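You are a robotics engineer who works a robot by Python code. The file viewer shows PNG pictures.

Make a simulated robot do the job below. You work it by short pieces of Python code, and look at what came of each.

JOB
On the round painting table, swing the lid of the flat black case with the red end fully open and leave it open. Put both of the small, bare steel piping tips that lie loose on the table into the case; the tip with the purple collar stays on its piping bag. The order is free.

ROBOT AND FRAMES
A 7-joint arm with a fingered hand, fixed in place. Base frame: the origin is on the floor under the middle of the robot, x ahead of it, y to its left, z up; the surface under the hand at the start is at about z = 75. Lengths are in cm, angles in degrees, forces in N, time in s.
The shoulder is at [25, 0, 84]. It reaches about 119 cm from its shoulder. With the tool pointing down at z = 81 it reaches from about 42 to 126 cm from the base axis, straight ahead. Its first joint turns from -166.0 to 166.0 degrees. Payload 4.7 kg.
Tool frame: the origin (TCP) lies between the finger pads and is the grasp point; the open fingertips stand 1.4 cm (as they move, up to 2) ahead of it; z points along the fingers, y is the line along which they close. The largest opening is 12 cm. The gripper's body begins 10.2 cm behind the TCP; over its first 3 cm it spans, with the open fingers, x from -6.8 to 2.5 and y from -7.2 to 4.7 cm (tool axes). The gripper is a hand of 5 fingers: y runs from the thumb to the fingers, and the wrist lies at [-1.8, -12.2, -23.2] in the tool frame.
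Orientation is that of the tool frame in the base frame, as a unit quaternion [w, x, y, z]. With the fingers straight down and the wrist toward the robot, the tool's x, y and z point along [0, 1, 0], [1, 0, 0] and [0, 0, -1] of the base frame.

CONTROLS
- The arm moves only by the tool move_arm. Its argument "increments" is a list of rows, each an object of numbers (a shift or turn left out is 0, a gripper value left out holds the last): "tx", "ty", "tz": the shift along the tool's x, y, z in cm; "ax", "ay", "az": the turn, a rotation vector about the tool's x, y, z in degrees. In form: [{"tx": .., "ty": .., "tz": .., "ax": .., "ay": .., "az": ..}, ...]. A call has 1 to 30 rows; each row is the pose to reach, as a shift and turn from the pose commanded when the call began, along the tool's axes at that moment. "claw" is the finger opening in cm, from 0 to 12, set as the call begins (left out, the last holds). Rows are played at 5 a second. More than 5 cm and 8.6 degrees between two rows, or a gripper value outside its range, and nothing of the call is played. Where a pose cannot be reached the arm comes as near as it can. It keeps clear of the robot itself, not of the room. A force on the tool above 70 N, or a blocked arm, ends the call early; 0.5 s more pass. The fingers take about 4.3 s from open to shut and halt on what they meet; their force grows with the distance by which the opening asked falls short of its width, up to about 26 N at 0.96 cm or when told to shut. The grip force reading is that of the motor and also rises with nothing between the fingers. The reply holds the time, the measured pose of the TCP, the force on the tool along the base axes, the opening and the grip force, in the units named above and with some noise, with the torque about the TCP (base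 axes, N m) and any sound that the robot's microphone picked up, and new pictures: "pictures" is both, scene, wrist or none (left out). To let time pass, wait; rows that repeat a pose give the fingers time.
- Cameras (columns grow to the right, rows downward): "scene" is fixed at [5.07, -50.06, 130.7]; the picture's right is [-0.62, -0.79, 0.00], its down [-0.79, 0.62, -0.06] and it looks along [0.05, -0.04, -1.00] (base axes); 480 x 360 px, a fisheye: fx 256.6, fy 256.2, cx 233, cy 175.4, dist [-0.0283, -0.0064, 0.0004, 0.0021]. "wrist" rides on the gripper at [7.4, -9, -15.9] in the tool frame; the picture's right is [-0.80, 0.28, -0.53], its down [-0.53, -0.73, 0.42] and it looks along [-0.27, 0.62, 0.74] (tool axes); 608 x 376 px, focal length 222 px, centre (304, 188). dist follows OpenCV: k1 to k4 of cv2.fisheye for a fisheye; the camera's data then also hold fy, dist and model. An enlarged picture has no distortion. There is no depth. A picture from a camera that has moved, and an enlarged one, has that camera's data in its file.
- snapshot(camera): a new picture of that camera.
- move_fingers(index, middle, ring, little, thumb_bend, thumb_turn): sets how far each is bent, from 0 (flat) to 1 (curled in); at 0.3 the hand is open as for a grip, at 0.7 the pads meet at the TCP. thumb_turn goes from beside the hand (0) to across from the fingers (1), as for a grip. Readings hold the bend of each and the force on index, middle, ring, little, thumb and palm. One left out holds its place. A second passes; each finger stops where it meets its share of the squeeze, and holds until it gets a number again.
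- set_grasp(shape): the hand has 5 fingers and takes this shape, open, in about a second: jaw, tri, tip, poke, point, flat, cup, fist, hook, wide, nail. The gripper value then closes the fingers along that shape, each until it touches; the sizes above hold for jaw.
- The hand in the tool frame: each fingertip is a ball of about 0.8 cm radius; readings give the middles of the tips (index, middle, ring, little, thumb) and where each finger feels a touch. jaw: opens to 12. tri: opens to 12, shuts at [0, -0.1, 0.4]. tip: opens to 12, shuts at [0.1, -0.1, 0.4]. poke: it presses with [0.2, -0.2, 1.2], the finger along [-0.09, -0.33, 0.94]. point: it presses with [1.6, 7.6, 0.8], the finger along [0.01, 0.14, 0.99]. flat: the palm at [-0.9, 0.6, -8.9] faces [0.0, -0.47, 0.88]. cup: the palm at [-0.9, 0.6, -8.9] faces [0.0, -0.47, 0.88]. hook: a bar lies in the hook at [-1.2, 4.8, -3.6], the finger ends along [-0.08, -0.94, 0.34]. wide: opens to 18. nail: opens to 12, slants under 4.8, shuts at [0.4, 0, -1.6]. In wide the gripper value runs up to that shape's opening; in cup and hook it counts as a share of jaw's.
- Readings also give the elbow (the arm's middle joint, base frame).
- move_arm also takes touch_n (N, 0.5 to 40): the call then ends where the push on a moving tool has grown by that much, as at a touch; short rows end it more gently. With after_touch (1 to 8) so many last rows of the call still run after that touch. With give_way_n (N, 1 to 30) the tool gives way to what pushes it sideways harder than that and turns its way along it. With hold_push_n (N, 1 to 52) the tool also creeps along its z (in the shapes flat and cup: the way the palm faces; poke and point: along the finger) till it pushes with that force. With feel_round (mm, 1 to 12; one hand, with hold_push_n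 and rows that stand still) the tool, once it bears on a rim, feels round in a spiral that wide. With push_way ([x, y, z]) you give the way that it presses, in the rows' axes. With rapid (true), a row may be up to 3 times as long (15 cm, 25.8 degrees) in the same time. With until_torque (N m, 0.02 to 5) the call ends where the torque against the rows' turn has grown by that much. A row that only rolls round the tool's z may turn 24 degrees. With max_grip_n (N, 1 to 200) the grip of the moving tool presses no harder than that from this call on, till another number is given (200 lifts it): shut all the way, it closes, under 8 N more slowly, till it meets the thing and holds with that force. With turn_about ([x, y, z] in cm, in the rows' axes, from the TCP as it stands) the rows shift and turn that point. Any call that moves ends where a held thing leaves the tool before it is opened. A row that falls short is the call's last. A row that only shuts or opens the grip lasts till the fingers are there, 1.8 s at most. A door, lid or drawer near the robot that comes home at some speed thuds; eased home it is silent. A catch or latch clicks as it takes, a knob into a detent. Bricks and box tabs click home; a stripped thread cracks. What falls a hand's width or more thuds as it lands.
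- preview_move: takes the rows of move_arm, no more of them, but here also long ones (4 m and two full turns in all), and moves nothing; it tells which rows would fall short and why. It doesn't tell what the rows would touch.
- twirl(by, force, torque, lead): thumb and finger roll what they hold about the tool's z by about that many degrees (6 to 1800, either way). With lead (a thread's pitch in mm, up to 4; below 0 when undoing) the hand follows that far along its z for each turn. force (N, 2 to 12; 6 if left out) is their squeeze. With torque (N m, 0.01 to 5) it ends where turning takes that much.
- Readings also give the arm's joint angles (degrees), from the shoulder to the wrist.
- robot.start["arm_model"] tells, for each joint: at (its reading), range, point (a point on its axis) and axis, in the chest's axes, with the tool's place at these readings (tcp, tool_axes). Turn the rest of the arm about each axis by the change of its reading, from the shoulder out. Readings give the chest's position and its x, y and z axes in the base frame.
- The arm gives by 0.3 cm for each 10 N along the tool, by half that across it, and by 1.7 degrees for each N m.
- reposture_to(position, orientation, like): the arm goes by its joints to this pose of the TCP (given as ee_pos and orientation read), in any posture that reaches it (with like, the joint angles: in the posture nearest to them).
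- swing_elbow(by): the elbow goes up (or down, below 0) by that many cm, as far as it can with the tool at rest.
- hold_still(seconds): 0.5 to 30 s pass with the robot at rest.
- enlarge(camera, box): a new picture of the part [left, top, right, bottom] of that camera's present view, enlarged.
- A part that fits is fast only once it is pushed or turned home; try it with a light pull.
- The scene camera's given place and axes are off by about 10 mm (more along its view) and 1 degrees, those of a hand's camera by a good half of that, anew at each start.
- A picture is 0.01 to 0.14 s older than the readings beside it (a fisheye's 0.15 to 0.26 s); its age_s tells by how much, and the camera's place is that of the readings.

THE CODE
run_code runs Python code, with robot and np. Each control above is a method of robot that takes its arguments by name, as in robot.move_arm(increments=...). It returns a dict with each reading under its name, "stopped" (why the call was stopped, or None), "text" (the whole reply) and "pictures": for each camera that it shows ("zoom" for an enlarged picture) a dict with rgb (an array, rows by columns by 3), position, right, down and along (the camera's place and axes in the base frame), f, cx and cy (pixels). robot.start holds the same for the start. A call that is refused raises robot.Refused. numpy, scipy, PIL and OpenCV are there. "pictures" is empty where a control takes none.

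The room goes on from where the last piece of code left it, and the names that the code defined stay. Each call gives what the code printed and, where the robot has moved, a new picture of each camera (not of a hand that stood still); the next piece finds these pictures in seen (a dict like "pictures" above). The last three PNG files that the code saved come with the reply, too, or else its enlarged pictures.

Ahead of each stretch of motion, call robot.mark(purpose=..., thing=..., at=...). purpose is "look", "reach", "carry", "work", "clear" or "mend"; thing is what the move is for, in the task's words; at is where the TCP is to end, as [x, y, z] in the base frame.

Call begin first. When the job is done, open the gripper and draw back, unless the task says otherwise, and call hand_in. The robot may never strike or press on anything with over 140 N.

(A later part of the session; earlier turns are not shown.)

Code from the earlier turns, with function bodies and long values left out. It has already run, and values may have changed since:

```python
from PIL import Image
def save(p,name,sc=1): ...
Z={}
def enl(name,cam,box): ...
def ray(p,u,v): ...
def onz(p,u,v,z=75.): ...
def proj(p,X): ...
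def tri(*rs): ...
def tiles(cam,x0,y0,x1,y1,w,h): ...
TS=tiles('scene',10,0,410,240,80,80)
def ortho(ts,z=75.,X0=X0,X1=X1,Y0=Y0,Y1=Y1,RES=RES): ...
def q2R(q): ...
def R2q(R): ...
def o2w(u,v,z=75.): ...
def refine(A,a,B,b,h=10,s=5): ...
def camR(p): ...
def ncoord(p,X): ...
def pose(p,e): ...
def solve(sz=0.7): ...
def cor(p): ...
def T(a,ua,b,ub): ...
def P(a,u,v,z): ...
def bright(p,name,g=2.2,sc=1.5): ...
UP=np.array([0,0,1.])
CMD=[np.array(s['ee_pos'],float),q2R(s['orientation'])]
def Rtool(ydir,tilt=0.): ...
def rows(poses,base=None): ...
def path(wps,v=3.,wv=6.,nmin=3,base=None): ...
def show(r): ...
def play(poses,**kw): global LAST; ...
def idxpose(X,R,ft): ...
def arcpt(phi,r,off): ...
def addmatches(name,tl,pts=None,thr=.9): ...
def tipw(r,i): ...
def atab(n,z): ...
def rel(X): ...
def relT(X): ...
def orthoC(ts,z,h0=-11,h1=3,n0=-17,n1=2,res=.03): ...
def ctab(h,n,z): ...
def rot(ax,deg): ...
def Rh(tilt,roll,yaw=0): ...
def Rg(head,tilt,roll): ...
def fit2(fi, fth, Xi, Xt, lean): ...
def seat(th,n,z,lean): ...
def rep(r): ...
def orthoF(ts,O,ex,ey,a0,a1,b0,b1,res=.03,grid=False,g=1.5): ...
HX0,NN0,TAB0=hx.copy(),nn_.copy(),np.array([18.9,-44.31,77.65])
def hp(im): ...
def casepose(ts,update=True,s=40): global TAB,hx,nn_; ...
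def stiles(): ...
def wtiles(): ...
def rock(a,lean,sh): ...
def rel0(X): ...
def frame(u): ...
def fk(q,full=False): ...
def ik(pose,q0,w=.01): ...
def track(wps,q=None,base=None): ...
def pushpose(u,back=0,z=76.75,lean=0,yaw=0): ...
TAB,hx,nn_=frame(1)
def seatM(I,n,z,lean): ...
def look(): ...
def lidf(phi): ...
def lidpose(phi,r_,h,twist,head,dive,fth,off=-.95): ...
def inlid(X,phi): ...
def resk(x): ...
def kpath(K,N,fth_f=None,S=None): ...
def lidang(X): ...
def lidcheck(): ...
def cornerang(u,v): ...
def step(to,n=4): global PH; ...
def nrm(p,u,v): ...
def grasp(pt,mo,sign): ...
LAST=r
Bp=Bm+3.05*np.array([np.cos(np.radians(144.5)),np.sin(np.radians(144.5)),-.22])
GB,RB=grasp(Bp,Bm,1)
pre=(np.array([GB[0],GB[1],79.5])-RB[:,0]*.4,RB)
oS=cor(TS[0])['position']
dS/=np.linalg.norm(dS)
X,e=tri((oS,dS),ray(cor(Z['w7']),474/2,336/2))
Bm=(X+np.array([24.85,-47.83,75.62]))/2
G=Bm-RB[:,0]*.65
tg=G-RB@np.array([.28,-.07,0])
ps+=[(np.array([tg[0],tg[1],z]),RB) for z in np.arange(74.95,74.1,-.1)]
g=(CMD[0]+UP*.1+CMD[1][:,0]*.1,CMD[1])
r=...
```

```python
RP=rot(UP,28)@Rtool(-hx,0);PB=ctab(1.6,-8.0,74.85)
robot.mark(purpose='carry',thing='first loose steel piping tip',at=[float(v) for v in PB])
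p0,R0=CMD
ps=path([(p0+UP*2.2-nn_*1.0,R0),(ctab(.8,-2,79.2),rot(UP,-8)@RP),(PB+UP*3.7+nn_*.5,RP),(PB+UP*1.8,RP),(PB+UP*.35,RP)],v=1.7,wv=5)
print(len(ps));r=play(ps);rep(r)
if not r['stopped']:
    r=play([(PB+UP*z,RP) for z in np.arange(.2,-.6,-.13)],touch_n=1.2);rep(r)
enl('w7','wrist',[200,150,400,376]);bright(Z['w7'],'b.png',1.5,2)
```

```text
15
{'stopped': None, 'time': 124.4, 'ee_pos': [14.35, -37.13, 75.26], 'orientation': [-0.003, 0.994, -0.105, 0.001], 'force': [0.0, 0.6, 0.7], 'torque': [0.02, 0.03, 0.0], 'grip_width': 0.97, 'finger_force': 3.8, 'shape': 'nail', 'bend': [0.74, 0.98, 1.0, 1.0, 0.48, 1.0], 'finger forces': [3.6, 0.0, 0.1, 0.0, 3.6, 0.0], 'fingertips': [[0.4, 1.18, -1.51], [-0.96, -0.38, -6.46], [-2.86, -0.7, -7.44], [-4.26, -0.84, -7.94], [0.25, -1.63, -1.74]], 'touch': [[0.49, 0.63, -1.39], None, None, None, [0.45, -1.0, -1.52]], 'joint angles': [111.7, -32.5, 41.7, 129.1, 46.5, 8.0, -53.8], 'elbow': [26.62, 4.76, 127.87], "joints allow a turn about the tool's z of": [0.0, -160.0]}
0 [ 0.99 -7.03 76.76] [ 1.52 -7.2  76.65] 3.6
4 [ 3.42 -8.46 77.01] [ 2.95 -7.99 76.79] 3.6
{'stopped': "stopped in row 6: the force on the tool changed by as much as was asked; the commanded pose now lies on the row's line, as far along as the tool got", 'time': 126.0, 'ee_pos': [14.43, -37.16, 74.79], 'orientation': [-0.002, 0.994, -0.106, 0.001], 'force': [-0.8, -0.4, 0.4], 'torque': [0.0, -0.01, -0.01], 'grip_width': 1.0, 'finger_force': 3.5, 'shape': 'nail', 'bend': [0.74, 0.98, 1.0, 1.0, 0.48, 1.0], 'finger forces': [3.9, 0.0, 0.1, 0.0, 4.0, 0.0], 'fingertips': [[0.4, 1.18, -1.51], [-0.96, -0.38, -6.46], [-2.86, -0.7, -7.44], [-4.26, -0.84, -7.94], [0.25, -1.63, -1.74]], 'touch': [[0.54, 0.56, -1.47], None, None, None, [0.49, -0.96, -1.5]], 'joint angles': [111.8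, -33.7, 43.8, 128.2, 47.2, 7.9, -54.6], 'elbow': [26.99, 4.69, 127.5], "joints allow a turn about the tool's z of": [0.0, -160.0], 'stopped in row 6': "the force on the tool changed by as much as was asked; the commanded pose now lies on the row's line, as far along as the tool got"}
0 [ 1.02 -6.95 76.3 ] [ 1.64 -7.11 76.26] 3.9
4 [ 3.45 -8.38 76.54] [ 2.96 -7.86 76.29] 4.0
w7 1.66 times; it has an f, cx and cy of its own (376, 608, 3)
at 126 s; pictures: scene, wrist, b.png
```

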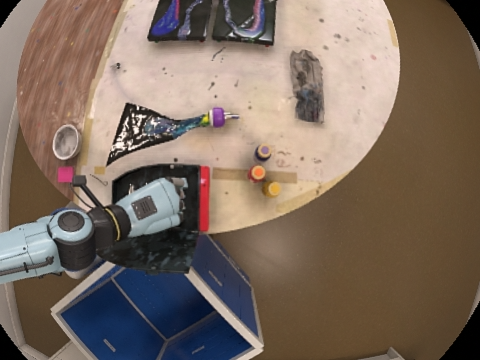

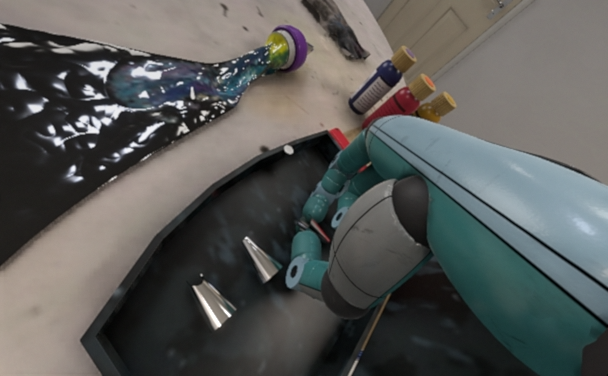

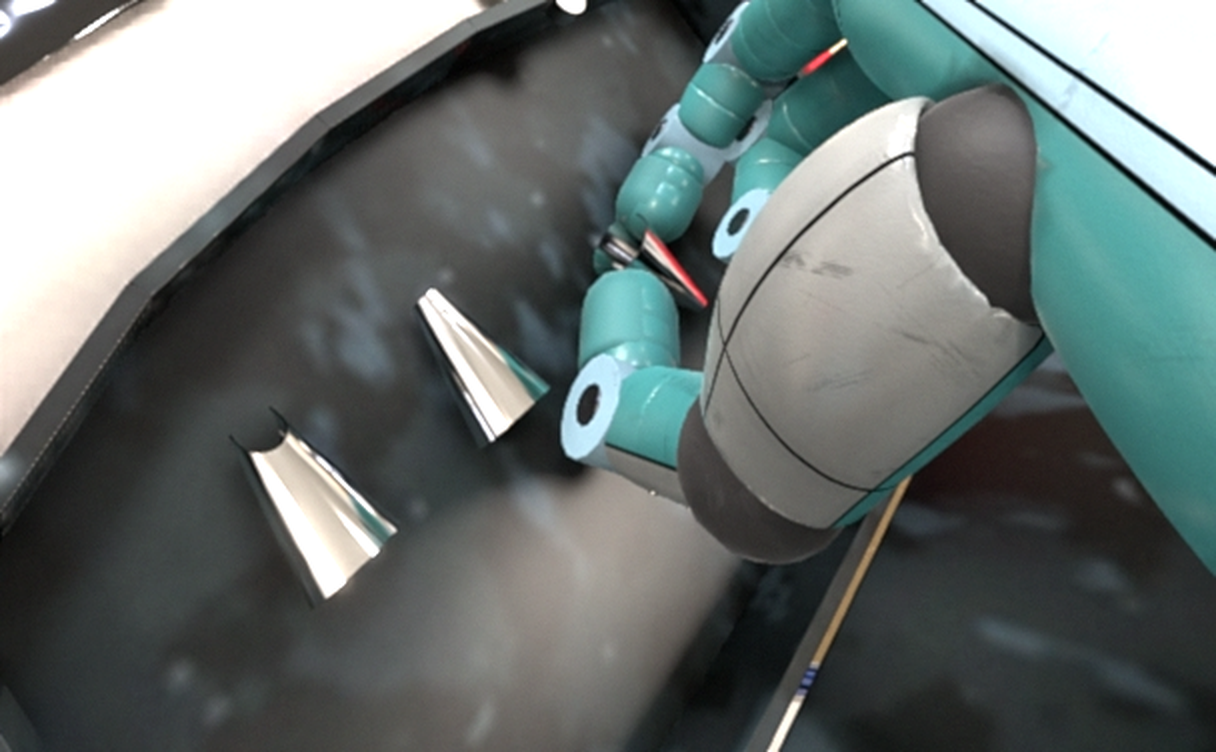

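```python
Ap=(P('tA',184,256,75.2)+P('wA',301,123,75.2))/2;Am=(P('tA',265,258,75.95)+P('wA',323,191,75.95))/2
print(P('tA',184,256,75.2),P('wA',301,123,75.2),P('tA',265,258,75.95),P('wA',323,191,75.95))
GA,RA=grasp(Ap,Am,-1);print(GA,RA[:,1])
p0,R0=CMD
preA=(np.array([GA[0],GA[1],78.5])-RA[:,0]*.3,RA)
out=[(p0+UP*z,R0) for z in (0,0,0,0,0,.1,.6,1.6,3.0)]
ps=out+path([(p0+UP*6+nn_*2,R0),(ctab(8,8,82),rot(UP,30)@R0),(preA[0]+UP*2-np.array([1.5,0,0]),RA),preA],v=3,wv=6,base=out[-1])[1:]
t=robot.preview_move(increments=rows(ps))['text'];print(len(ps),t)
if t.startswith('every'):
    robot.mark(purpose='clear',thing='first steel piping tip, in the case',at=[float(v) for v in out[-1][0]])
    r=play(out,claw=2.9)
    robot.mark(purpose='reach',thing='second loose steel piping tip',at=[float(GA[0]),float(GA[1]),74.4])
    r=play(path([(p0+UP*6+nn_*2,R0),(ctab(8,8,82),rot(UP,30)@R0),(preA[0]+UP*2-np.array([1.5,0,0]),RA),preA],v=3,wv=6))
    enl('w7','wrist',[230,170,370,320]);bright(Z['w7'],'b.png',1.2,2)
    enl('s8','scene',[90,80,260,280]);bright(Z['s8'],'a.png',1.3,2)
```

```text
[ 52.47 -43.85  75.2 ] [ 52.5 -43.9  75.2] [ 50.12 -45.95  75.95] [ 50.16 -45.97  75.95]
[ 50.82 -45.36  75.95] [ 0.66 -0.75  0.  ]
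26 every row is in reach
fingertips at the last pose, as now bent (base frame): [[51.6, -46.0, 80.1], [49.4, -45.7, 85.1], [47.8, -46.7, 86.0], [46.7, -47.6, 86.6], [49.5, -43.9, 80.3]]
{'stopped': None, 'time': 129.5, 'ee_pos': [14.2, -37.15, 77.93], 'orientation': [-0.001, 0.995, -0.102, 0.001], 'force': [0.1, 0.1, -0.4], 'torque': [0.0, -0.01, 0.0], 'grip_width': 2.92, 'finger_force': 0.0, 'shape': 'nail', 'bend': [0.71, 0.93, 0.95, 0.96, 0.48, 1.0], 'finger forces': [0.0, 0.0, 0.1, 0.1, 0.1, 0.0], 'fingertips': [[0.15, 2.39, -1.48], [-1.11, -0.54, -5.6], [-3.09, -0.91, -6.61], [-4.26, -0.93, -7.45], [0.19, -2.33, -1.58]], 'joint angles': [112.0, -28.4, 31.5, 133.3, 40.8, 9.6, -48.6], 'elbow': [27.25, 5.43, 129.38], "joints allow a turn about the tool's z of": [0.0, -160.0]}
{'stopped': None, 'time': 133.6, 'ee_pos': [50.44, -45.36, 78.55], 'orientation': [0.001, 0.934, 0.358, -0.002], 'force': [0.1, 0.3, 0.6], 'torque': [-0.03, 0.0, 0.0], 'grip_width': 2.92, 'finger_force': 0.1, 'shape': 'nail', 'bend': [0.71, 0.93, 0.95, 0.96, 0.48, 1.0], 'finger forces': [0.0, 0.1, 0.0, 0.1, 0.1, 0.0], 'fingertips': [[0.15, 2.39, -1.48], [-1.11, -0.54, -5.6], [-3.09, -0.91, -6.61], [-4.26, -0.93, -7.45], [0.19, -2.33, -1.58]], 'joint angles': [66.9, -17.4, 40.2, 110.0, 43.9, 16.1, -58.2], 'elbow': [27.62, -5.76, 128.4], "joints allow a turn about the tool's z of": [0.0, -150.0]}
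w7 2.51 times; it has an f, cx and cy of its own (376, 608, 3)
s8 1.97 times; it has an f, cx and cy of its own (480, 480, 3)
at 134 s; pictures: scene, wrist, b.png, a.png
```

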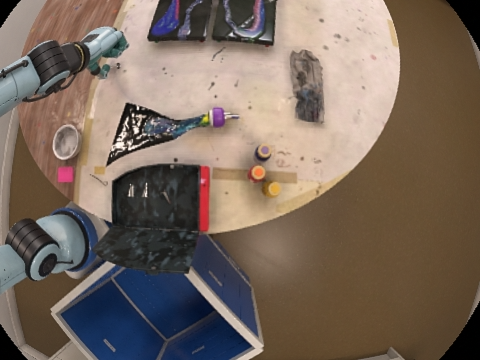

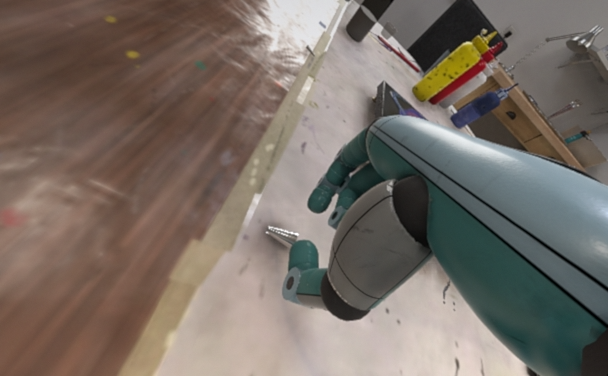

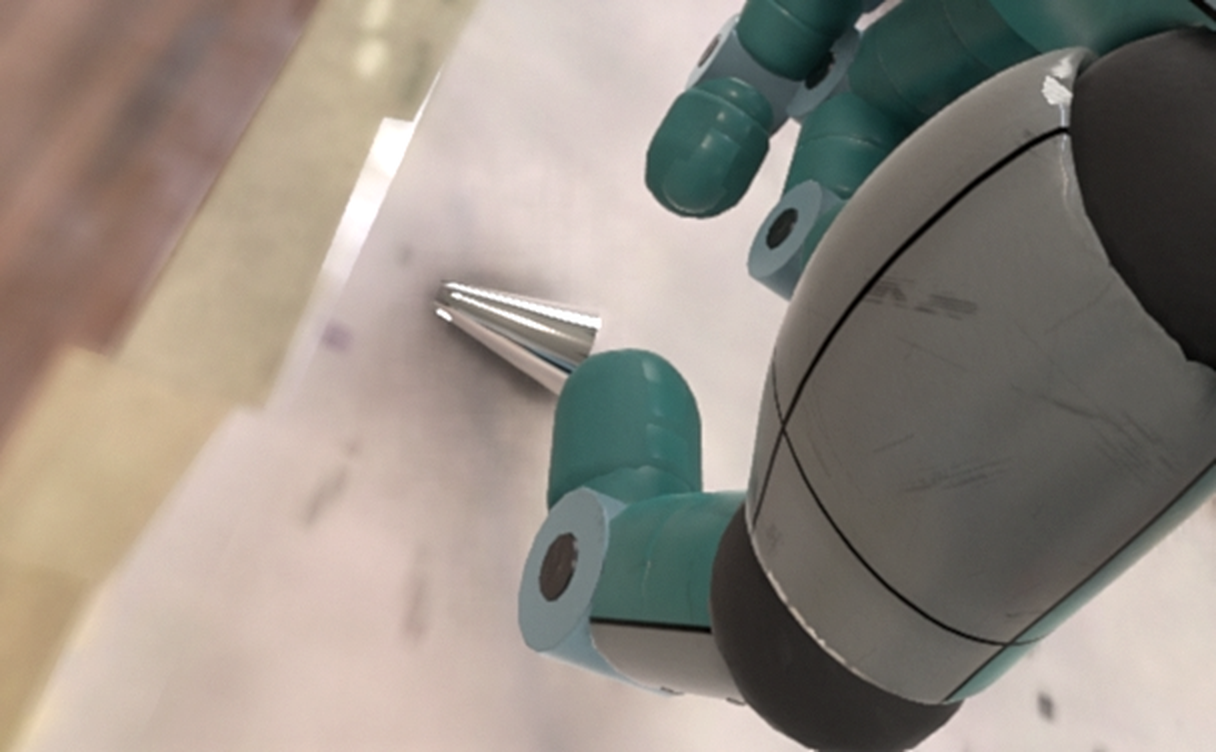

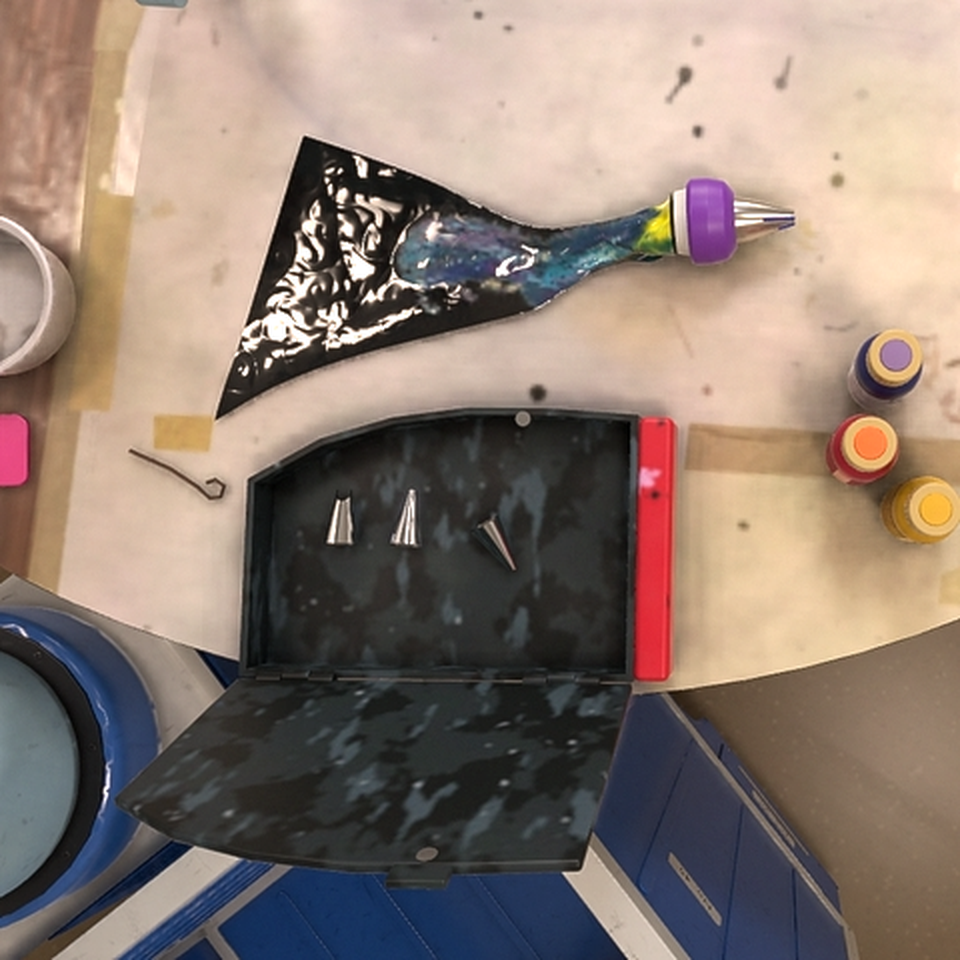

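```python
a,b=P('w7',440/2,299/2,75.25),P('w7',583/2,357/2,75.95);print(a,Ap,b,Am)
dlt=((a-Ap)+(b-Am))/2*.6;dlt[2]=0
G=Am+dlt+RA[:,0]*.75;tg=G-RA@np.array([.3,-.05,0]);print(tg)
CMD[:]=[(CMD[0]+np.array(LAST['ee_pos']))/2,q2R(LAST['orientation'])]
if np.linalg.norm(dlt)<.4:
    robot.mark(purpose='reach',thing='second loose steel piping tip',at=[float(tg[0]),float(tg[1]),74.4])
    ps=path([(np.array([tg[0],tg[1],76.8]),RA),(np.array([tg[0],tg[1],74.8]),RA)],v=.6,wv=3)
    ps+=[(np.array([tg[0],tg[1],z]),RA) for z in np.arange(74.65,74.0,-.1)]
    r=play(ps,touch_n=1.8);print(tipw(r,0),tipw(r,4))
    enl('w7','wrist',[250,180,360,300]);bright(Z['w7'],'b.png',1.2,2)
```

```text
[ 52.   -43.99  75.25] [ 52.49 -43.87  75.2 ] [ 49.94 -45.97  75.95] [ 50.14 -45.96  75.95]
[ 50.31 -45.74  75.95]
{'stopped': "stopped in row 16: the force on the tool changed by as much as was asked; the commanded pose now lies on the row's line, as far along as the tool got", 'time': 137.4, 'ee_pos': [50.26, -45.75, 74.32], 'orientation': [-0.001, 0.935, 0.355, 0.002], 'force': [-0.7, 0.5, 0.9], 'torque': [-0.03, -0.04, -0.02], 'grip_width': 2.88, 'finger_force': 0.1, 'shape': 'nail', 'bend': [0.71, 0.93, 0.95, 0.96, 0.48, 1.0], 'finger forces': [1.6, 0.1, 0.0, 0.0, 0.0, 0.0], 'fingertips': [[0.26, 2.27, -1.59], [-1.11, -0.54, -5.6], [-3.09, -0.91, -6.61], [-4.26, -0.93, -7.45], [0.19, -2.33, -1.58]], 'touch': [[0.73, 1.77, -0.65], None, None, None, None], 'joint angles': [67.4, -19.8, 50.5, 105.3, 53.5, 14.3, -67.8], 'elbow': [28.14, -7.46, 125.44], "joints allow a turn about the tool's z of": [10.0, -150.0], 'stopped in row 16': "the force on the tool changed by as much as was asked; the commanded pose now lies on the row's line, as far along as the tool got"}
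[ 51.96 -47.28  75.91] [ 48.85 -43.89  75.9 ]
w7 3.13 times; it has an f, cx and cy of its own (376, 608, 3)
at 137 s; pictures: scene, wrist, b.png
```

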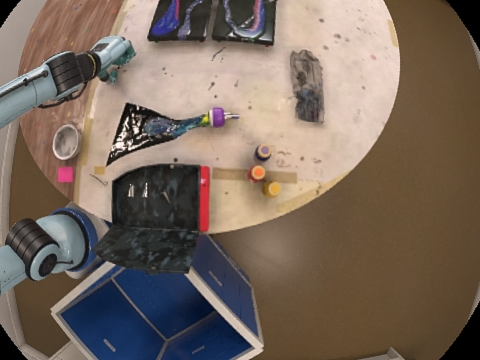

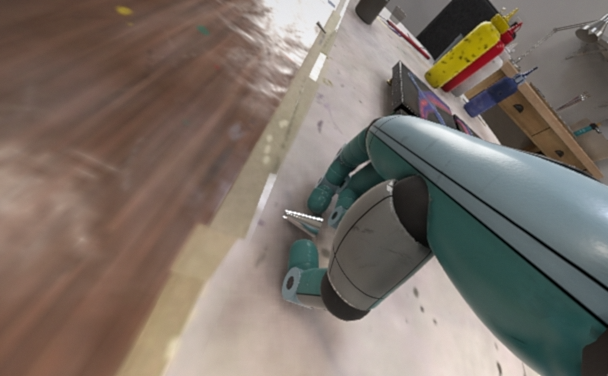

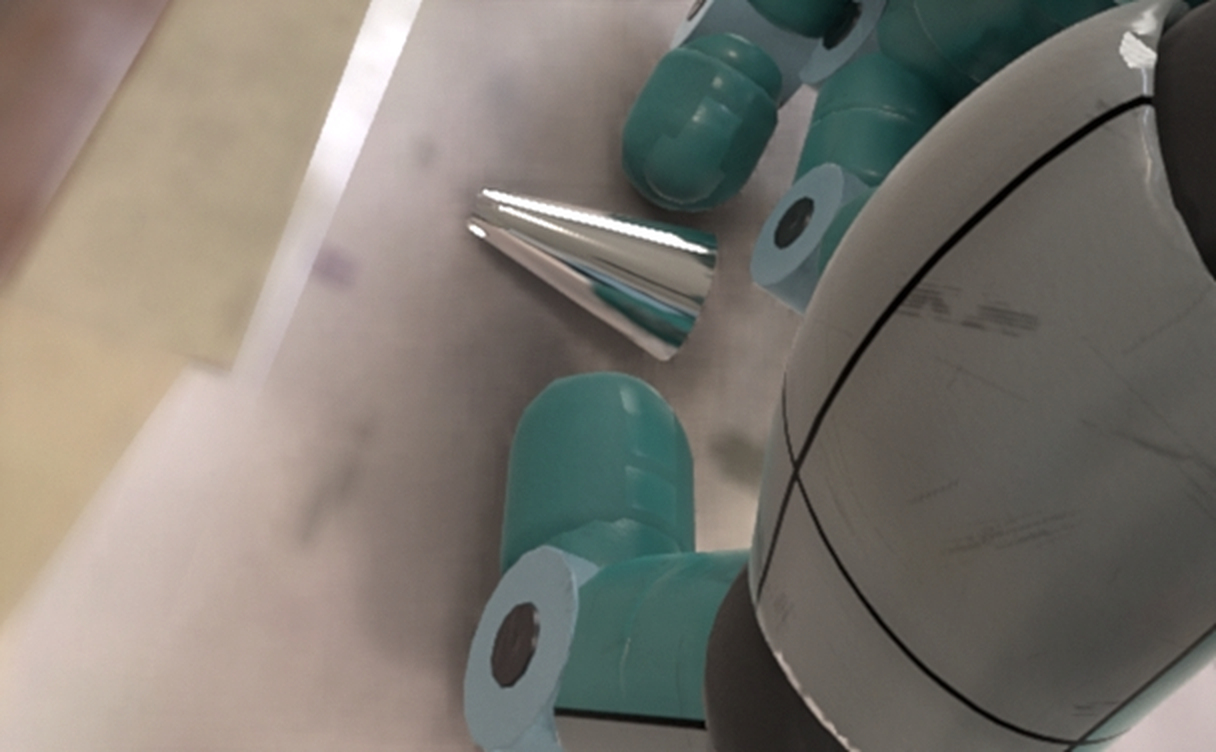

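```python
g=(CMD[0]+UP*.03,CMD[1])
r=play([g]*8,claw=0,max_grip_n=4);print(tipw(r,0),tipw(r,4))
enl('w7','wrist',[250,180,360,300]);bright(Z['w7'],'a.png',1.2,2)
yd=rot(UP,-17)@nn_;RP=Rtool(yd,8)@rot([0,1,0],-4);print('ulnar side dz',(RP@[-4,0,0])[2])
PA=ctab(-2.4,-7.5,76.45)-RP@np.array([.3,0,-1.6])
robot.mark(purpose='carry',thing='second loose steel piping tip',at=[float(v) for v in PA])
if r['grip_width']>.6:
    p0,R0=CMD
    r=play([(p0+UP*z,R0) for z in (.4,1.1,1.8,2.3)]);print(tipw(r,0),tipw(r,4))
    enl('w7','wrist',[250,180,360,300]);bright(Z['w7'],'b.png',1.2,2)
    p0,R0=CMD
    psA=path([(p0+UP*3+np.array([-3,0,0]),R0),(np.array([32,-43.5,80.5]),R0),(PA+UP*4.6+np.array([3.5,-.5,0]),RP),(PA+UP*2.6,RP),(PA+UP*.35,RP)],v=2.8,wv=5)
    print(len(psA),robot.preview_move(increments=rows(psA))['text'])
    for p,R in psA[-9:]: print([relT(p+R@np.array(q)) for q in ((.3,0,-1.6),(.6,3.0,-2.3))])
```

```text
{'stopped': None, 'time': 140.2, 'ee_pos': [50.37, -45.63, 74.31], 'orientation': [-0.002, 0.935, 0.355, 0.002], 'force': [0.4, 0.5, 0.3], 'mean force': [0.14, -0.02, 0.39], 'torque': [0.01, 0.03, -0.02], 'grip_width': 0.98, 'finger_force': 3.2, 'shape': 'nail', 'bend': [0.74, 0.97, 0.99, 1.0, 0.48, 1.0], 'finger forces': [3.5, 0.1, 0.0, 0.0, 3.3, 0.0], 'fingertips': [[0.43, 1.15, -1.53], [-0.9, -0.46, -6.39], [-2.98, -0.79, -7.27], [-4.32, -0.84, -7.9], [0.27, -1.68, -1.57]], 'touch': [[0.27, 0.63, -1.42], None, None, None, [0.13, -0.87, -1.57]], 'joint angles': [67.2, -19.7, 50.3, 105.4, 53.4, 14.2, -67.6], 'elbow': [27.9, -7.46, 125.49], "joints allow a turn about the tool's z of": [10.0, -150.0]}
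[ 51.45 -46.21  75.84] [ 49.45 -44.2   75.89]
w7 3.13 times; it has an f, cx and cy of its own (376, 608, 3)
ulnar side dz 0.2763104341472681
{'stopped': None, 'time': 141.7, 'ee_pos': [50.36, -45.45, 76.93], 'orientation': [-0.002, 0.935, 0.355, 0.002], 'force': [0.9, -0.4, -0.3], 'torque': [-0.03, -0.02, 0.0], 'grip_width': 0.98, 'finger_force': 3.0, 'shape': 'nail', 'bend': [0.74, 0.97, 0.99, 1.0, 0.48, 1.0], 'finger forces': [3.4, 0.0, 0.0, 0.1, 3.3, 0.1], 'fingertips': [[0.43, 1.15, -1.53], [-0.9, -0.46, -6.39], [-2.98, -0.79, -7.27], [-4.32, -0.84, -7.9], [0.27, -1.68, -1.57]], 'touch': [[0.15, 0.6, -1.43], None, None, None, [0.03, -0.91, -1.62]], 'joint angles': [67.3, -18.1, 44.2, 108.3, 48.4, 15.3, -62.5], 'elbow': [27.67, -6.45, 127.04], "joints allow a turn about the tool's z of": [10.0, -150.0]}
[ 51.44 -46.03  78.46] [ 49.44 -44.02  78.51]
w7 3.13 times; it has an f, cx and cy of its own (376, 608, 3)
21 every row is in reach
fingertips at the last pose, as now bent (base frame): [[12.7, -41.6, 76.5], [11.3, -41.4, 81.7], [9.6, -42.3, 82.8], [8.6, -43.0, 83.4], [11.0, -39.3, 77.0]]
[array([ 3.99,  2.68, 81.86]), array([ 3.63,  5.72, 82.34])]
[array([ 2.61,  0.52, 81.69]), array([ 2.2 ,  3.56, 82.1 ])]
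[array([ 1.27, -1.59, 81.47]), array([ 0.79,  1.45, 81.81])]
[array([-0.02, -3.63, 81.19]), array([-0.56, -0.6 , 81.47])]
[array([-1.36, -5.79, 80.63]), array([-1.92, -2.76, 80.89])]
[array([-2.33, -7.38, 79.45]), array([-2.89, -4.35, 79.7 ])]
[array([-2.4 , -7.5 , 78.28]), array([-2.96, -4.47, 78.53])]
[array([-2.4 , -7.5 , 77.26]), array([-2.96, -4.47, 77.51])]
[array([-2.4, -7.5, 76.8]), array([-2.96, -4.47, 77.05])]
at 142 s; pictures: scene, wrist, a.png, b.png
```

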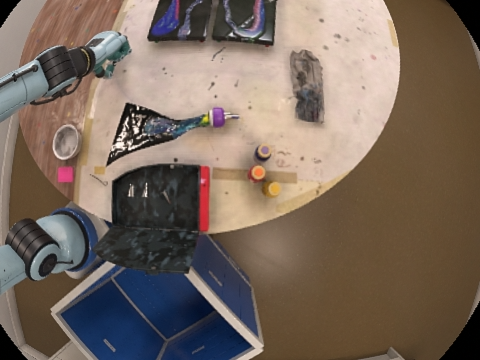

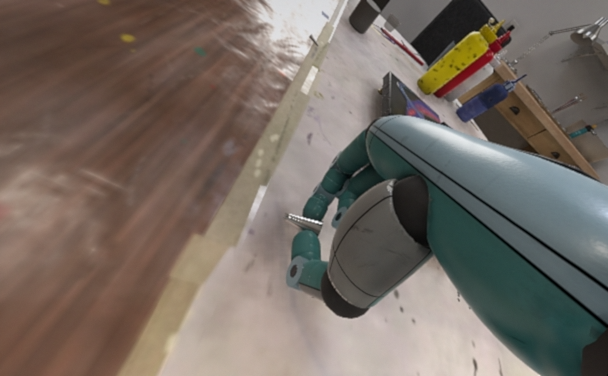

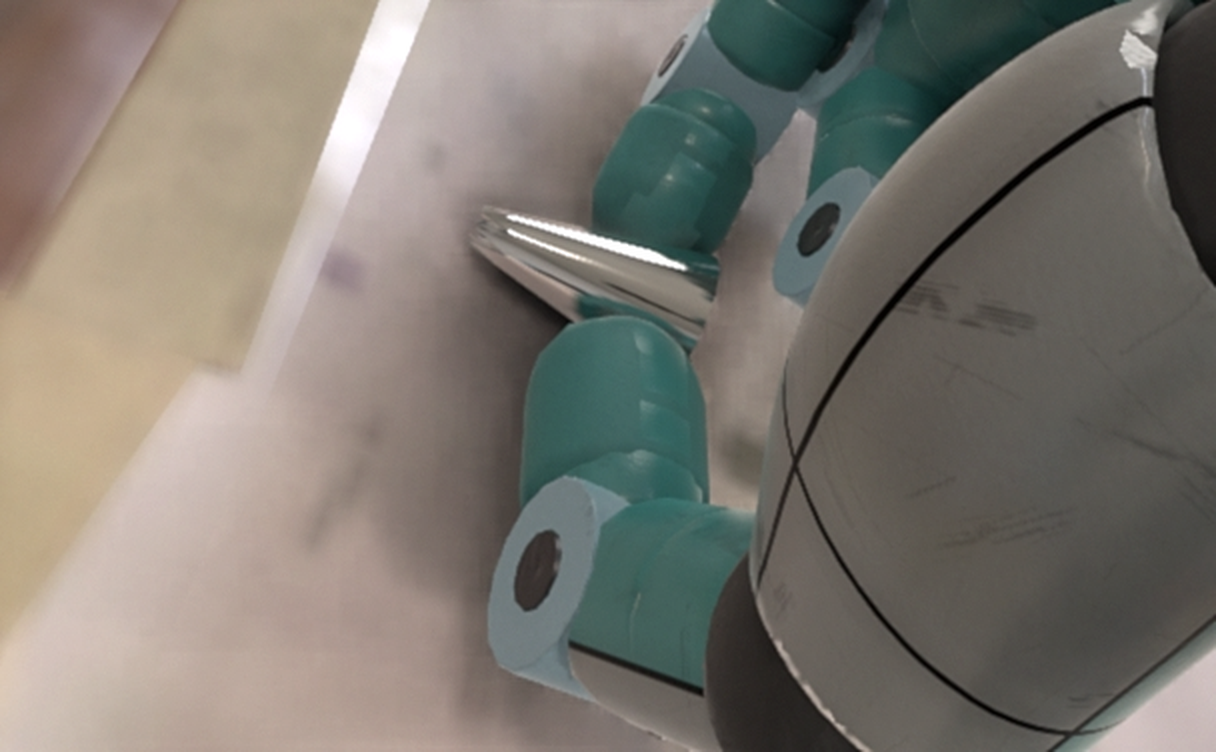

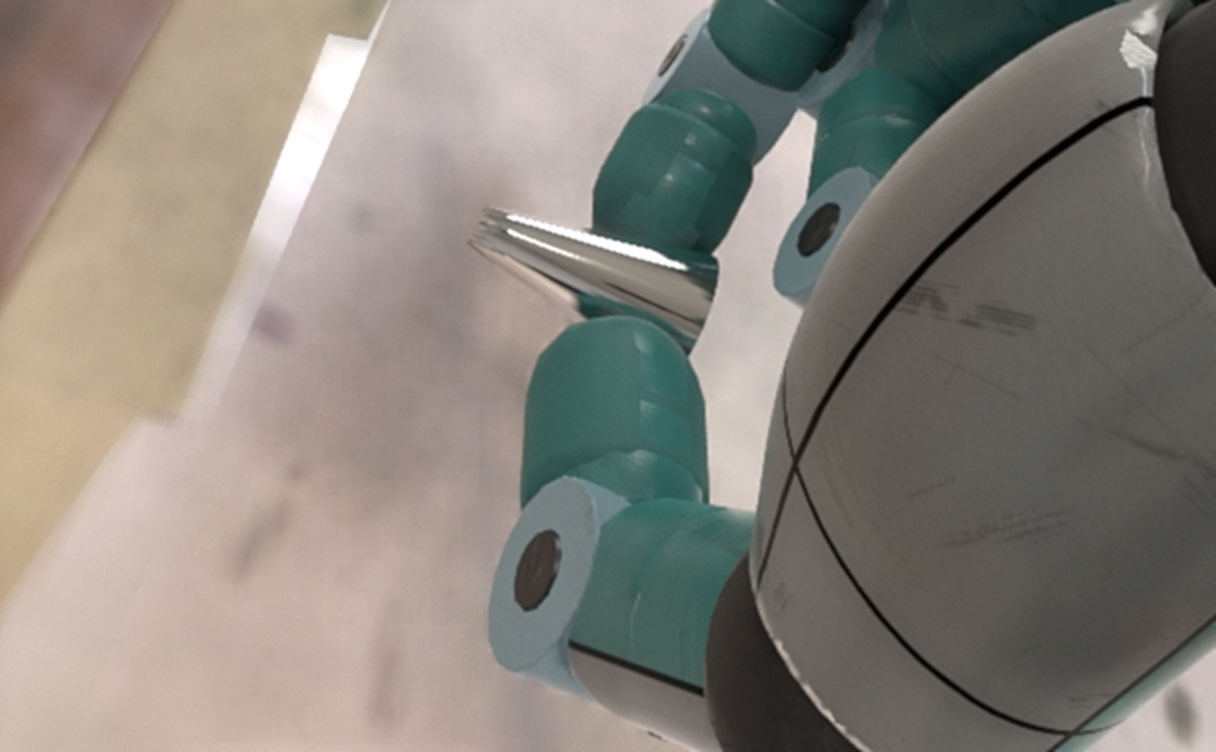

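```python
r=play(psA);rep(r)
if not r['stopped']:
    r=play([(PA+UP*z,RP) for z in np.arange(.2,-.5,-.13)],touch_n=1.5);rep(r)
enl('w7','wrist',[200,150,400,376]);bright(Z['w7'],'b.png',1.5,2)
```

```text
{'stopped': None, 'time': 146.3, 'ee_pos': [11.59, -40.79, 75.32], 'orientation': [-0.057, 0.953, 0.292, -0.055], 'force': [-1.3, -0.2, 0.2], 'torque': [0.01, -0.02, 0.04], 'grip_width': 0.95, 'finger_force': 2.8, 'shape': 'nail', 'bend': [0.74, 0.97, 0.99, 1.0, 0.48, 1.0], 'finger forces': [2.8, 0.0, 0.0, 0.0, 2.7, 0.0], 'fingertips': [[0.48, 1.17, -1.54], [-0.9, -0.46, -6.39], [-2.89, -0.66, -7.24], [-4.32, -0.84, -7.9], [0.27, -1.68, -1.57]], 'touch': [[0.25, 0.49, -1.39], None, None, None, [0.08, -0.91, -1.51]], 'joint angles': [118.9, -25.3, 50.0, 108.2, 41.8, 37.4, -96.0], 'elbow': [23.2, -3.34, 126.47], "joints allow a turn about the tool's z of": [40.0, -130.0]}
0 [-2.54 -6.25 76.64] [-2.57 -6.98 76.61] 2.8
4 [-1.93 -9.   77.09] [-2.34 -8.34 76.93] 2.7
{'stopped': "stopped in row 3: the force on the tool changed by as much as was asked; the commanded pose now lies on the row's line, as far along as the tool got", 'time': 147.5, 'ee_pos': [11.59, -40.54, 75.12], 'orientation': [-0.055, 0.953, 0.293, -0.055], 'force': [0.0, 0.7, 0.1], 'torque': [-0.06, 0.01, 0.01], 'grip_width': 0.95, 'finger_force': 3.6, 'shape': 'nail', 'bend': [0.74, 0.98, 0.99, 1.0, 0.48, 1.0], 'finger forces': [2.8, 1.2, 0.1, 0.1, 2.8, 0.0], 'fingertips': [[0.48, 1.17, -1.54], [-0.9, -0.46, -6.39], [-2.89, -0.66, -7.24], [-4.32, -0.84, -7.9], [0.27, -1.68, -1.57]], 'touch': [[0.32, 0.48, -1.43], [-1.73, 3.68, -2.97], None, None, [0.06, -0.89, -1.48]], 'joint angles': [118.9, -25.4, 50.3, 108.2, 42.2, 37.2, -96.5], 'elbow': [23.28, -3.13, 126.61], "joints allow a turn about the tool's z of":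 [40.0, -130.0], 'stopped in row 3': "the force on the tool changed by as much as was asked; the commanded pose now lies on the row's line, as far along as the tool got"}
0 [-2.34 -6.41 76.45] [-2.31 -7.13 76.44] 2.8
4 [-1.74 -9.17 76.88] [-2.17 -8.49 76.7 ] 2.8
w7 1.66 times; it has an f, cx and cy of its own (376, 608, 3)
at 148 s; pictures: scene, wrist, b.png
```

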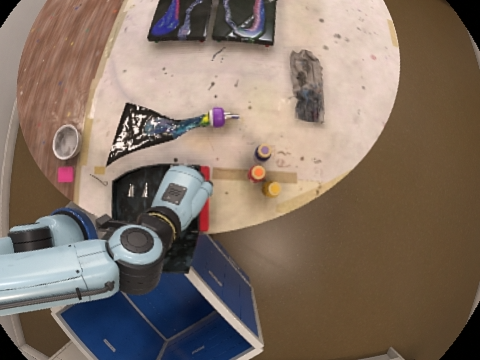

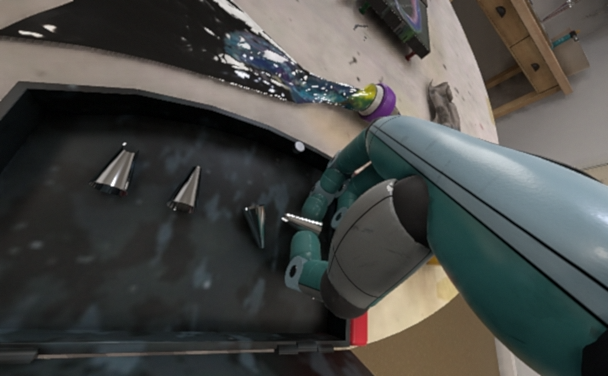

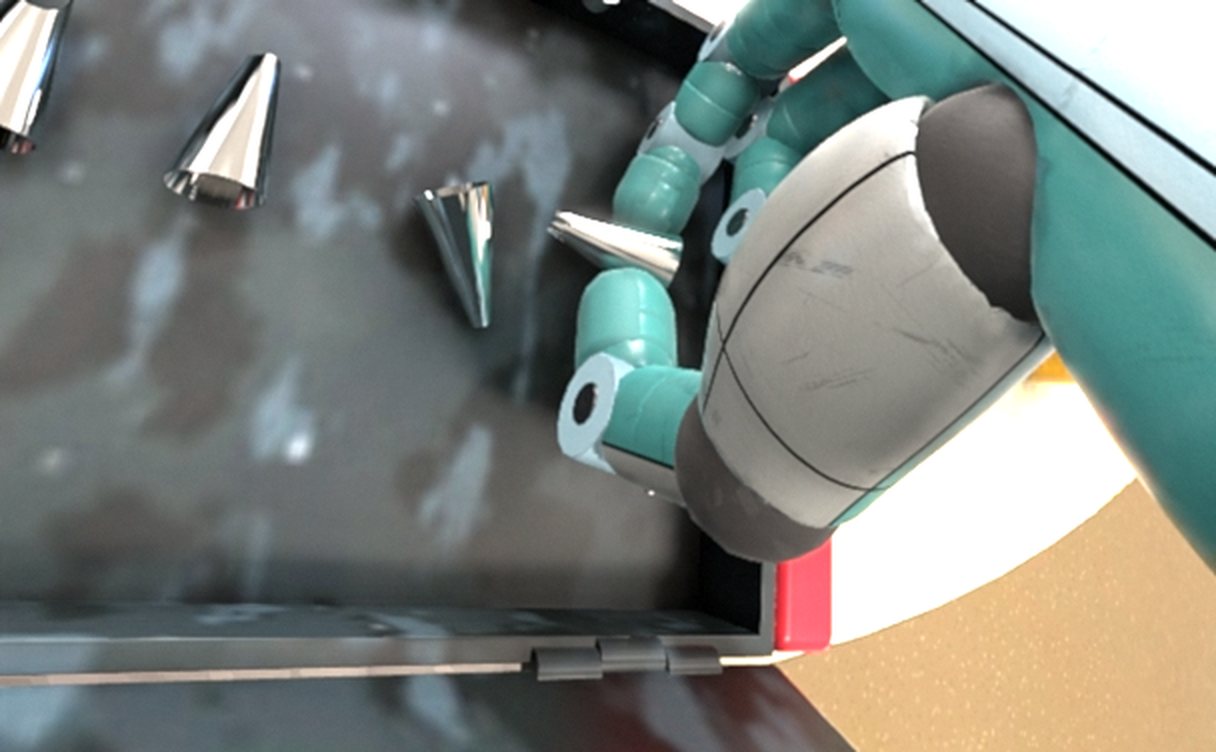

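```python
p0,R0=CMD
out=[(p0+hx*.25+UP*z,R0) for z in (0,0,0,0,0,.15,.7,1.8,3.4)]+[(p0+hx*.25+UP*z+nn_*n,R0) for z,n in ((5.2,.4),(6.6,1.2),(7.4,2.0))]
robot.mark(purpose='clear',thing='second steel piping tip, in the case',at=[float(v) for v in out[-1][0]])
r=play(out,claw=2.9)
TS5=tiles('scene',90,80,250,160,80,80)
O=np.array([TAB0[0],TAB0[1],77.])
Image.fromarray(np.vstack([orthoF(t,O,HX0,NN0,-17,18,-3,17,.03,True,1.2) for t in (TS,TS5)])).save('a.png')
```

```text
{'stopped': None, 'time': 150.5, 'ee_pos': [13.19, -41.87, 82.55], 'orientation': [-0.056, 0.953, 0.292, -0.055], 'force': [0.1, 0.0, 0.8], 'torque': [0.01, 0.02, 0.01], 'grip_width': 2.93, 'finger_force': 0.1, 'shape': 'nail', 'bend': [0.71, 0.93, 0.95, 0.96, 0.48, 1.0], 'finger forces': [0.1, 0.0, 0.0, 0.0, 0.0, 0.0], 'fingertips': [[0.23, 2.26, -1.49], [-0.99, -0.45, -5.58], [-2.83, -0.76, -6.6], [-4.33, -1.03, -7.43], [0.26, -2.35, -1.55]], 'joint angles': [116.0, -26.4, 42.8, 107.7, 34.9, 42.9, -84.7], 'elbow': [25.26, -0.15, 127.92], "joints allow a turn about the tool's z of": [30.0, -130.0]}
at 150 s; pictures: scene, wrist, a.png
```

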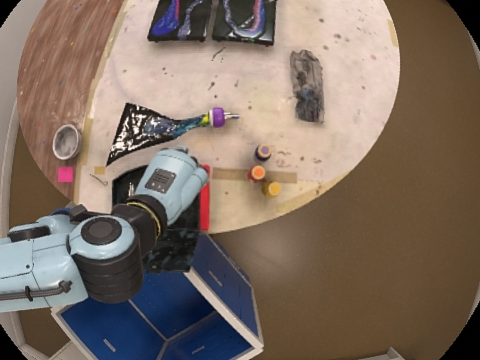

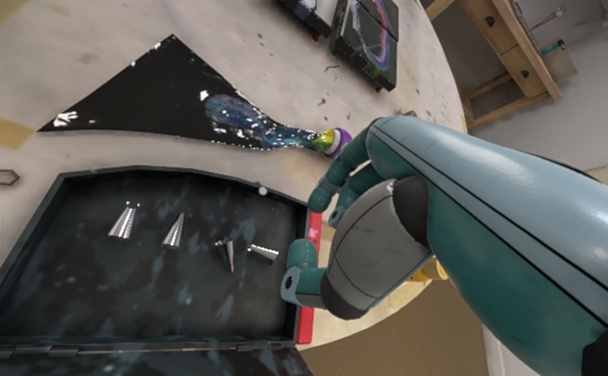

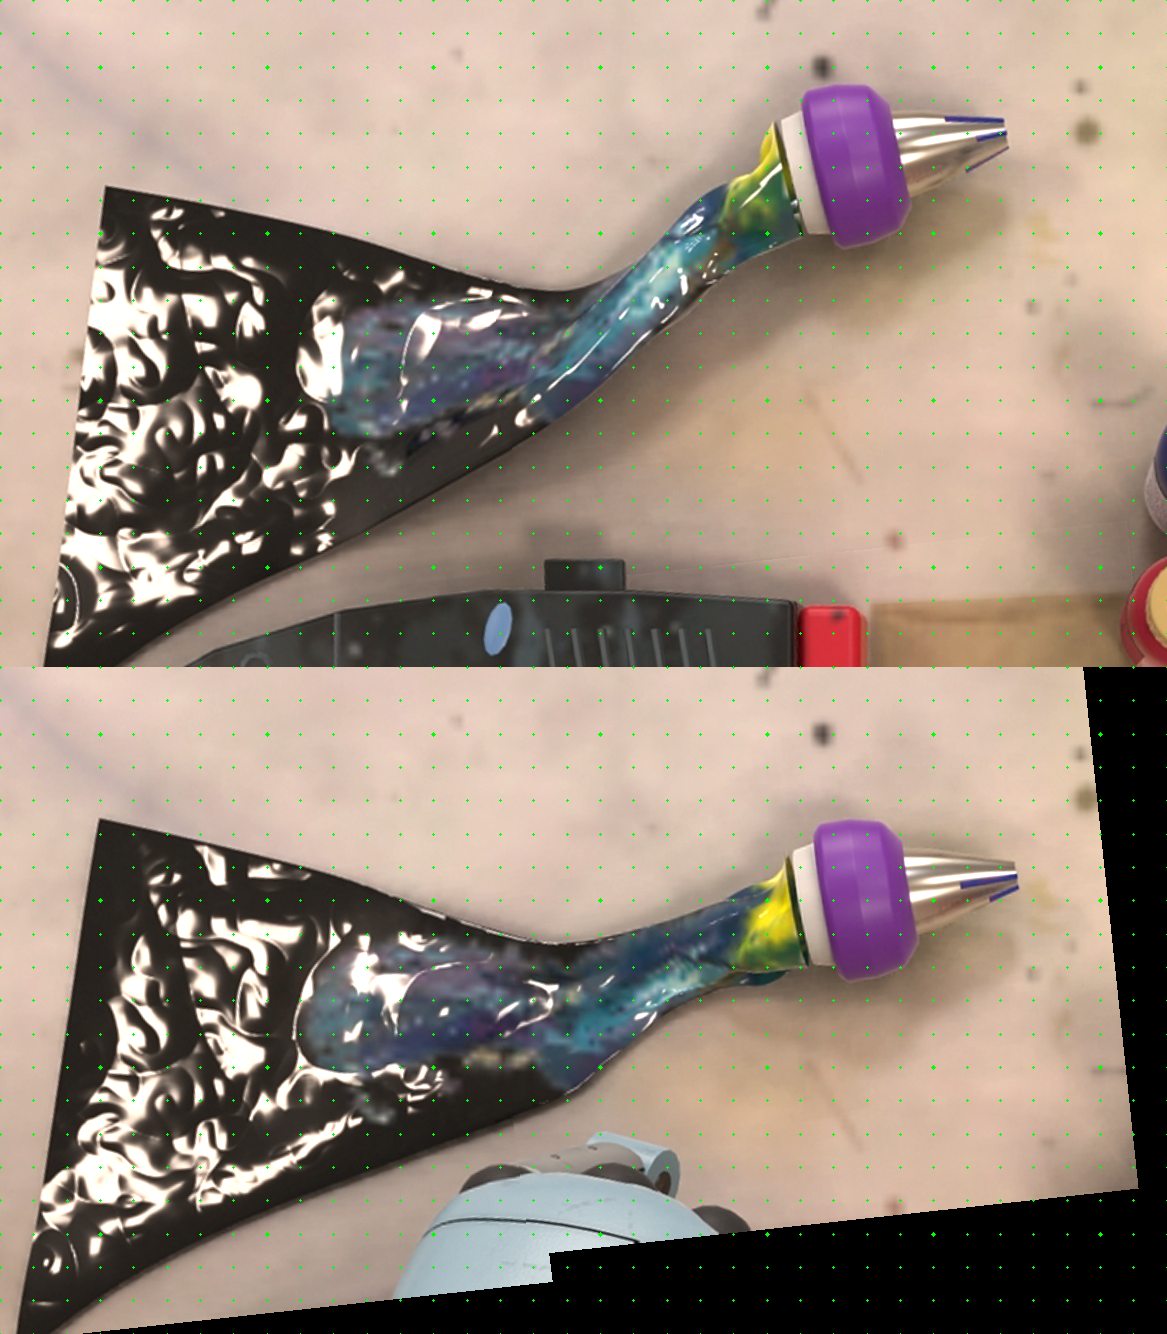

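```python
def c0(h,n,z): return np.array([TAB0[0],TAB0[1],z])+HX0*h+NN0*n
oS=cor(TS[0])['position']
def atz(X,z): return oS+(X-oS)*(z-oS[2])/(X[2]-oS[2])
C1=atz(c0(-7.95,10.0,77),77.28);C0=atz(c0(-7.68,12.02,77),77.28);dv=(C0-C1)/np.linalg.norm(C0-C1);print(C1,C0)
fi=LAST['fingertips'][0];RC=Rtool(rot(UP,-17)@nn_,12)
CMD[:]=[(CMD[0]+np.array(LAST['ee_pos']))/2,q2R(LAST['orientation'])]
S0=C1-dv*.6
def cp(z): return idxpose(np.array([S0[0],S0[1],z]),RC,fi)
robot.mark(purpose='mend',thing='purple collar of the piping bag: roll it back',at=[float(v) for v in cp(80.4)[0]])
r=play(path([(cp(83)[0]-dv*1.5,RC),cp(81.2)],v=1.6,wv=3))
r=play([cp(z) for z in np.arange(81.08,79.9,-.09)],touch_n=1.3);print(tipw(r,0),S0)
enl('w7','wrist',[240,150,380,300]);bright(Z['w7'],'b.png',1.2,2)
```

```text
[ 20.33 -56.96  77.28] [ 21.95 -58.18  77.28]
{'stopped': None, 'time': 153.4, 'ee_pos': [18.11, -54.89, 80.19], 'orientation': [-0.1, 0.953, 0.285, -0.027], 'force': [0.5, -0.5, 0.0], 'torque': [0.02, 0.02, -0.01], 'grip_width': 2.93, 'finger_force': 0.1, 'shape': 'nail', 'bend': [0.71, 0.93, 0.95, 0.96, 0.48, 1.0], 'finger forces': [0.0, 0.1, 0.1, 0.0, 0.0, 0.0], 'fingertips': [[0.23, 2.26, -1.49], [-0.99, -0.45, -5.58], [-2.83, -0.76, -6.6], [-4.33, -1.03, -7.43], [0.26, -2.35, -1.55]], 'joint angles': [104.0, -7.6, 39.6, 92.7, 28.3, 41.4, -66.4], 'elbow': [21.75, -13.01, 126.51], "joints allow a turn about the tool's z of": [30.0, -130.0]}
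{'stopped': "stopped in row 11: the force on the tool changed by as much as was asked; the commanded pose now lies on the row's line, as far along as the tool got", 'time': 156.1, 'ee_pos': [18.21, -54.86, 79.55], 'orientation': [-0.099, 0.953, 0.285, -0.027], 'force': [-0.7, 0.7, 0.5], 'torque': [-0.01, -0.01, 0.01], 'grip_width': 2.89, 'finger_force': 0.0, 'shape': 'nail', 'bend': [0.71, 0.93, 0.95, 0.96, 0.48, 1.0], 'finger forces': [0.7, 0.0, 0.0, 0.0, 0.1, 0.0], 'fingertips': [[0.31, 2.32, -1.58], [-0.99, -0.45, -5.58], [-2.83, -0.76, -6.6], [-4.33, -1.03, -7.43], [0.26, -2.35, -1.55]], 'touch': [[0.6, 2.76, -0.71], None, None, None, None], 'joint angles': [103.9, -7.5, 40.2, 92.9, 29.0, 40.5, -67.1], 'elbow': [21.89, -13.44, 126.48], "joints allow a turn about the tool's z of": [30.0, -130.0], 'stopped in row 11': "the force on the tool changed by as much as was asked; the commanded pose now lies on the row's line, as far along as the tool got"}
[ 19.89 -56.86  80.62] [ 19.85 -56.6   77.28]
w7 2.51 times; it has an f, cx and cy of its own (376, 608, 3)
at 156 s; pictures: scene, wrist, b.png
```

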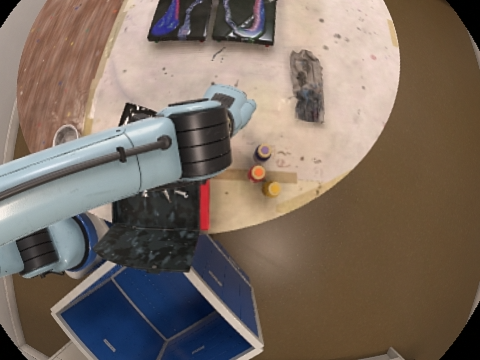

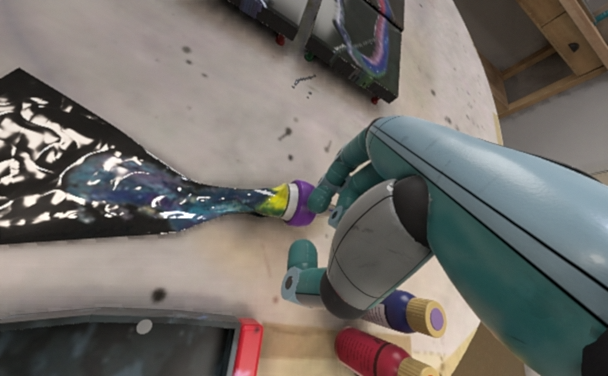

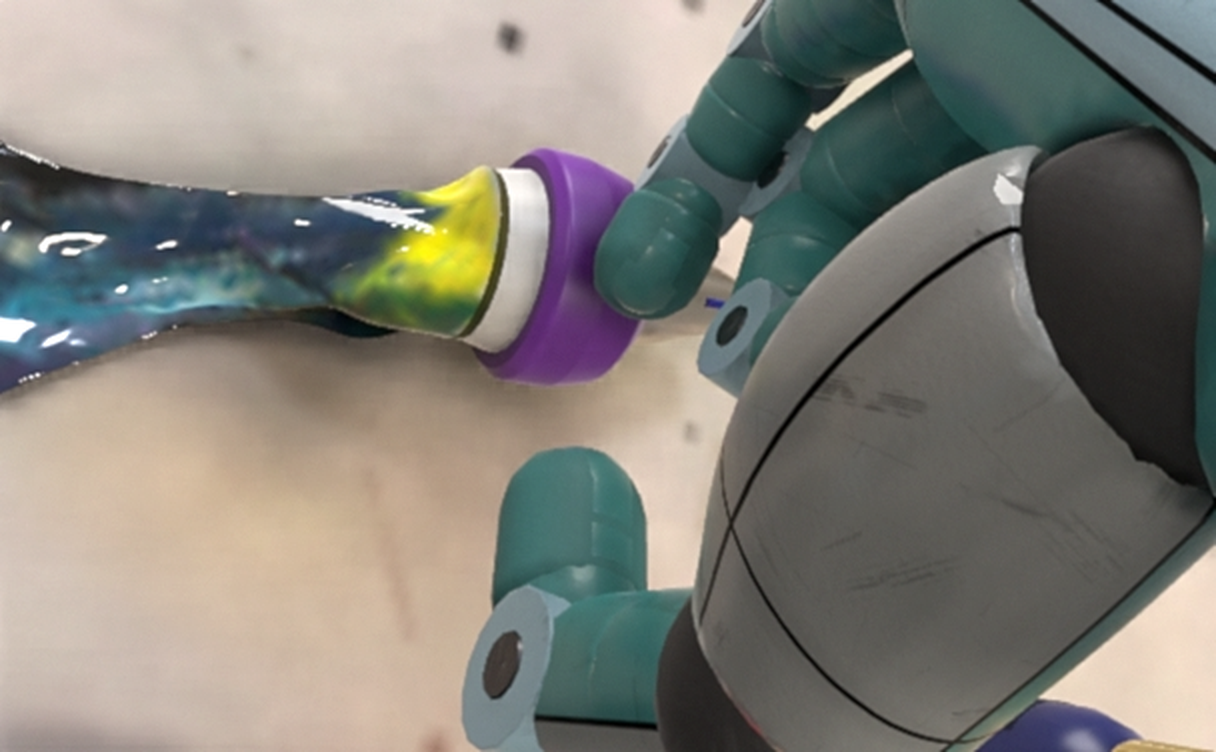

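```python
p0,R0=CMD;N=14;ps=[]
for k in range(1,N+1):
    u=.5-.5*np.cos(np.pi*k/N);x=-.4+2.0*u
    ps.append((p0+dv*4.0*u+UP*(np.sqrt(3.3**2-x*x)-3.28-.05),R0))
r=play(ps,hold_push_n=1.5,push_way=[float(v) for v in R0.T@(-UP)]);print(tipw(r,0))
enl('w7','wrist',[240,150,380,300]);bright(Z['w7'],'b.png',1.2,2)
print([proj(cor(Z['w7']),X)*2 for X in (C0,C1)])
```

```text
{'stopped': None, 'time': 159.1, 'ee_pos': [21.39, -57.05, 79.22], 'orientation': [-0.099, 0.953, 0.285, -0.027], 'force': [0.3, 0.1, -0.9], 'torque': [0.02, 0.0, 0.0], 'grip_width': 2.91, 'finger_force': 0.3, 'shape': 'nail', 'bend': [0.71, 0.93, 0.95, 0.96, 0.48, 1.0], 'finger forces': [0.1, 0.0, 0.0, 0.1, 0.1, 0.0], 'fingertips': [[0.31, 2.32, -1.58], [-0.99, -0.45, -5.58], [-2.83, -0.76, -6.6], [-4.33, -1.03, -7.43], [0.26, -2.35, -1.55]], 'joint angles': [100.0, -5.0, 39.4, 90.9, 27.7, 39.2, -62.5], 'elbow': [22.55, -15.0, 125.59], "joints allow a turn about the tool's z of": [20.0, -140.0]}
[ 23.07 -59.05  80.29]
w7 2.51 times; it has an f, cx and cy of its own (376, 608, 3)
[array([558.62, 362.44]), array([548.7 , 470.73])]
at 159 s; pictures: scene, wrist, b.png
```

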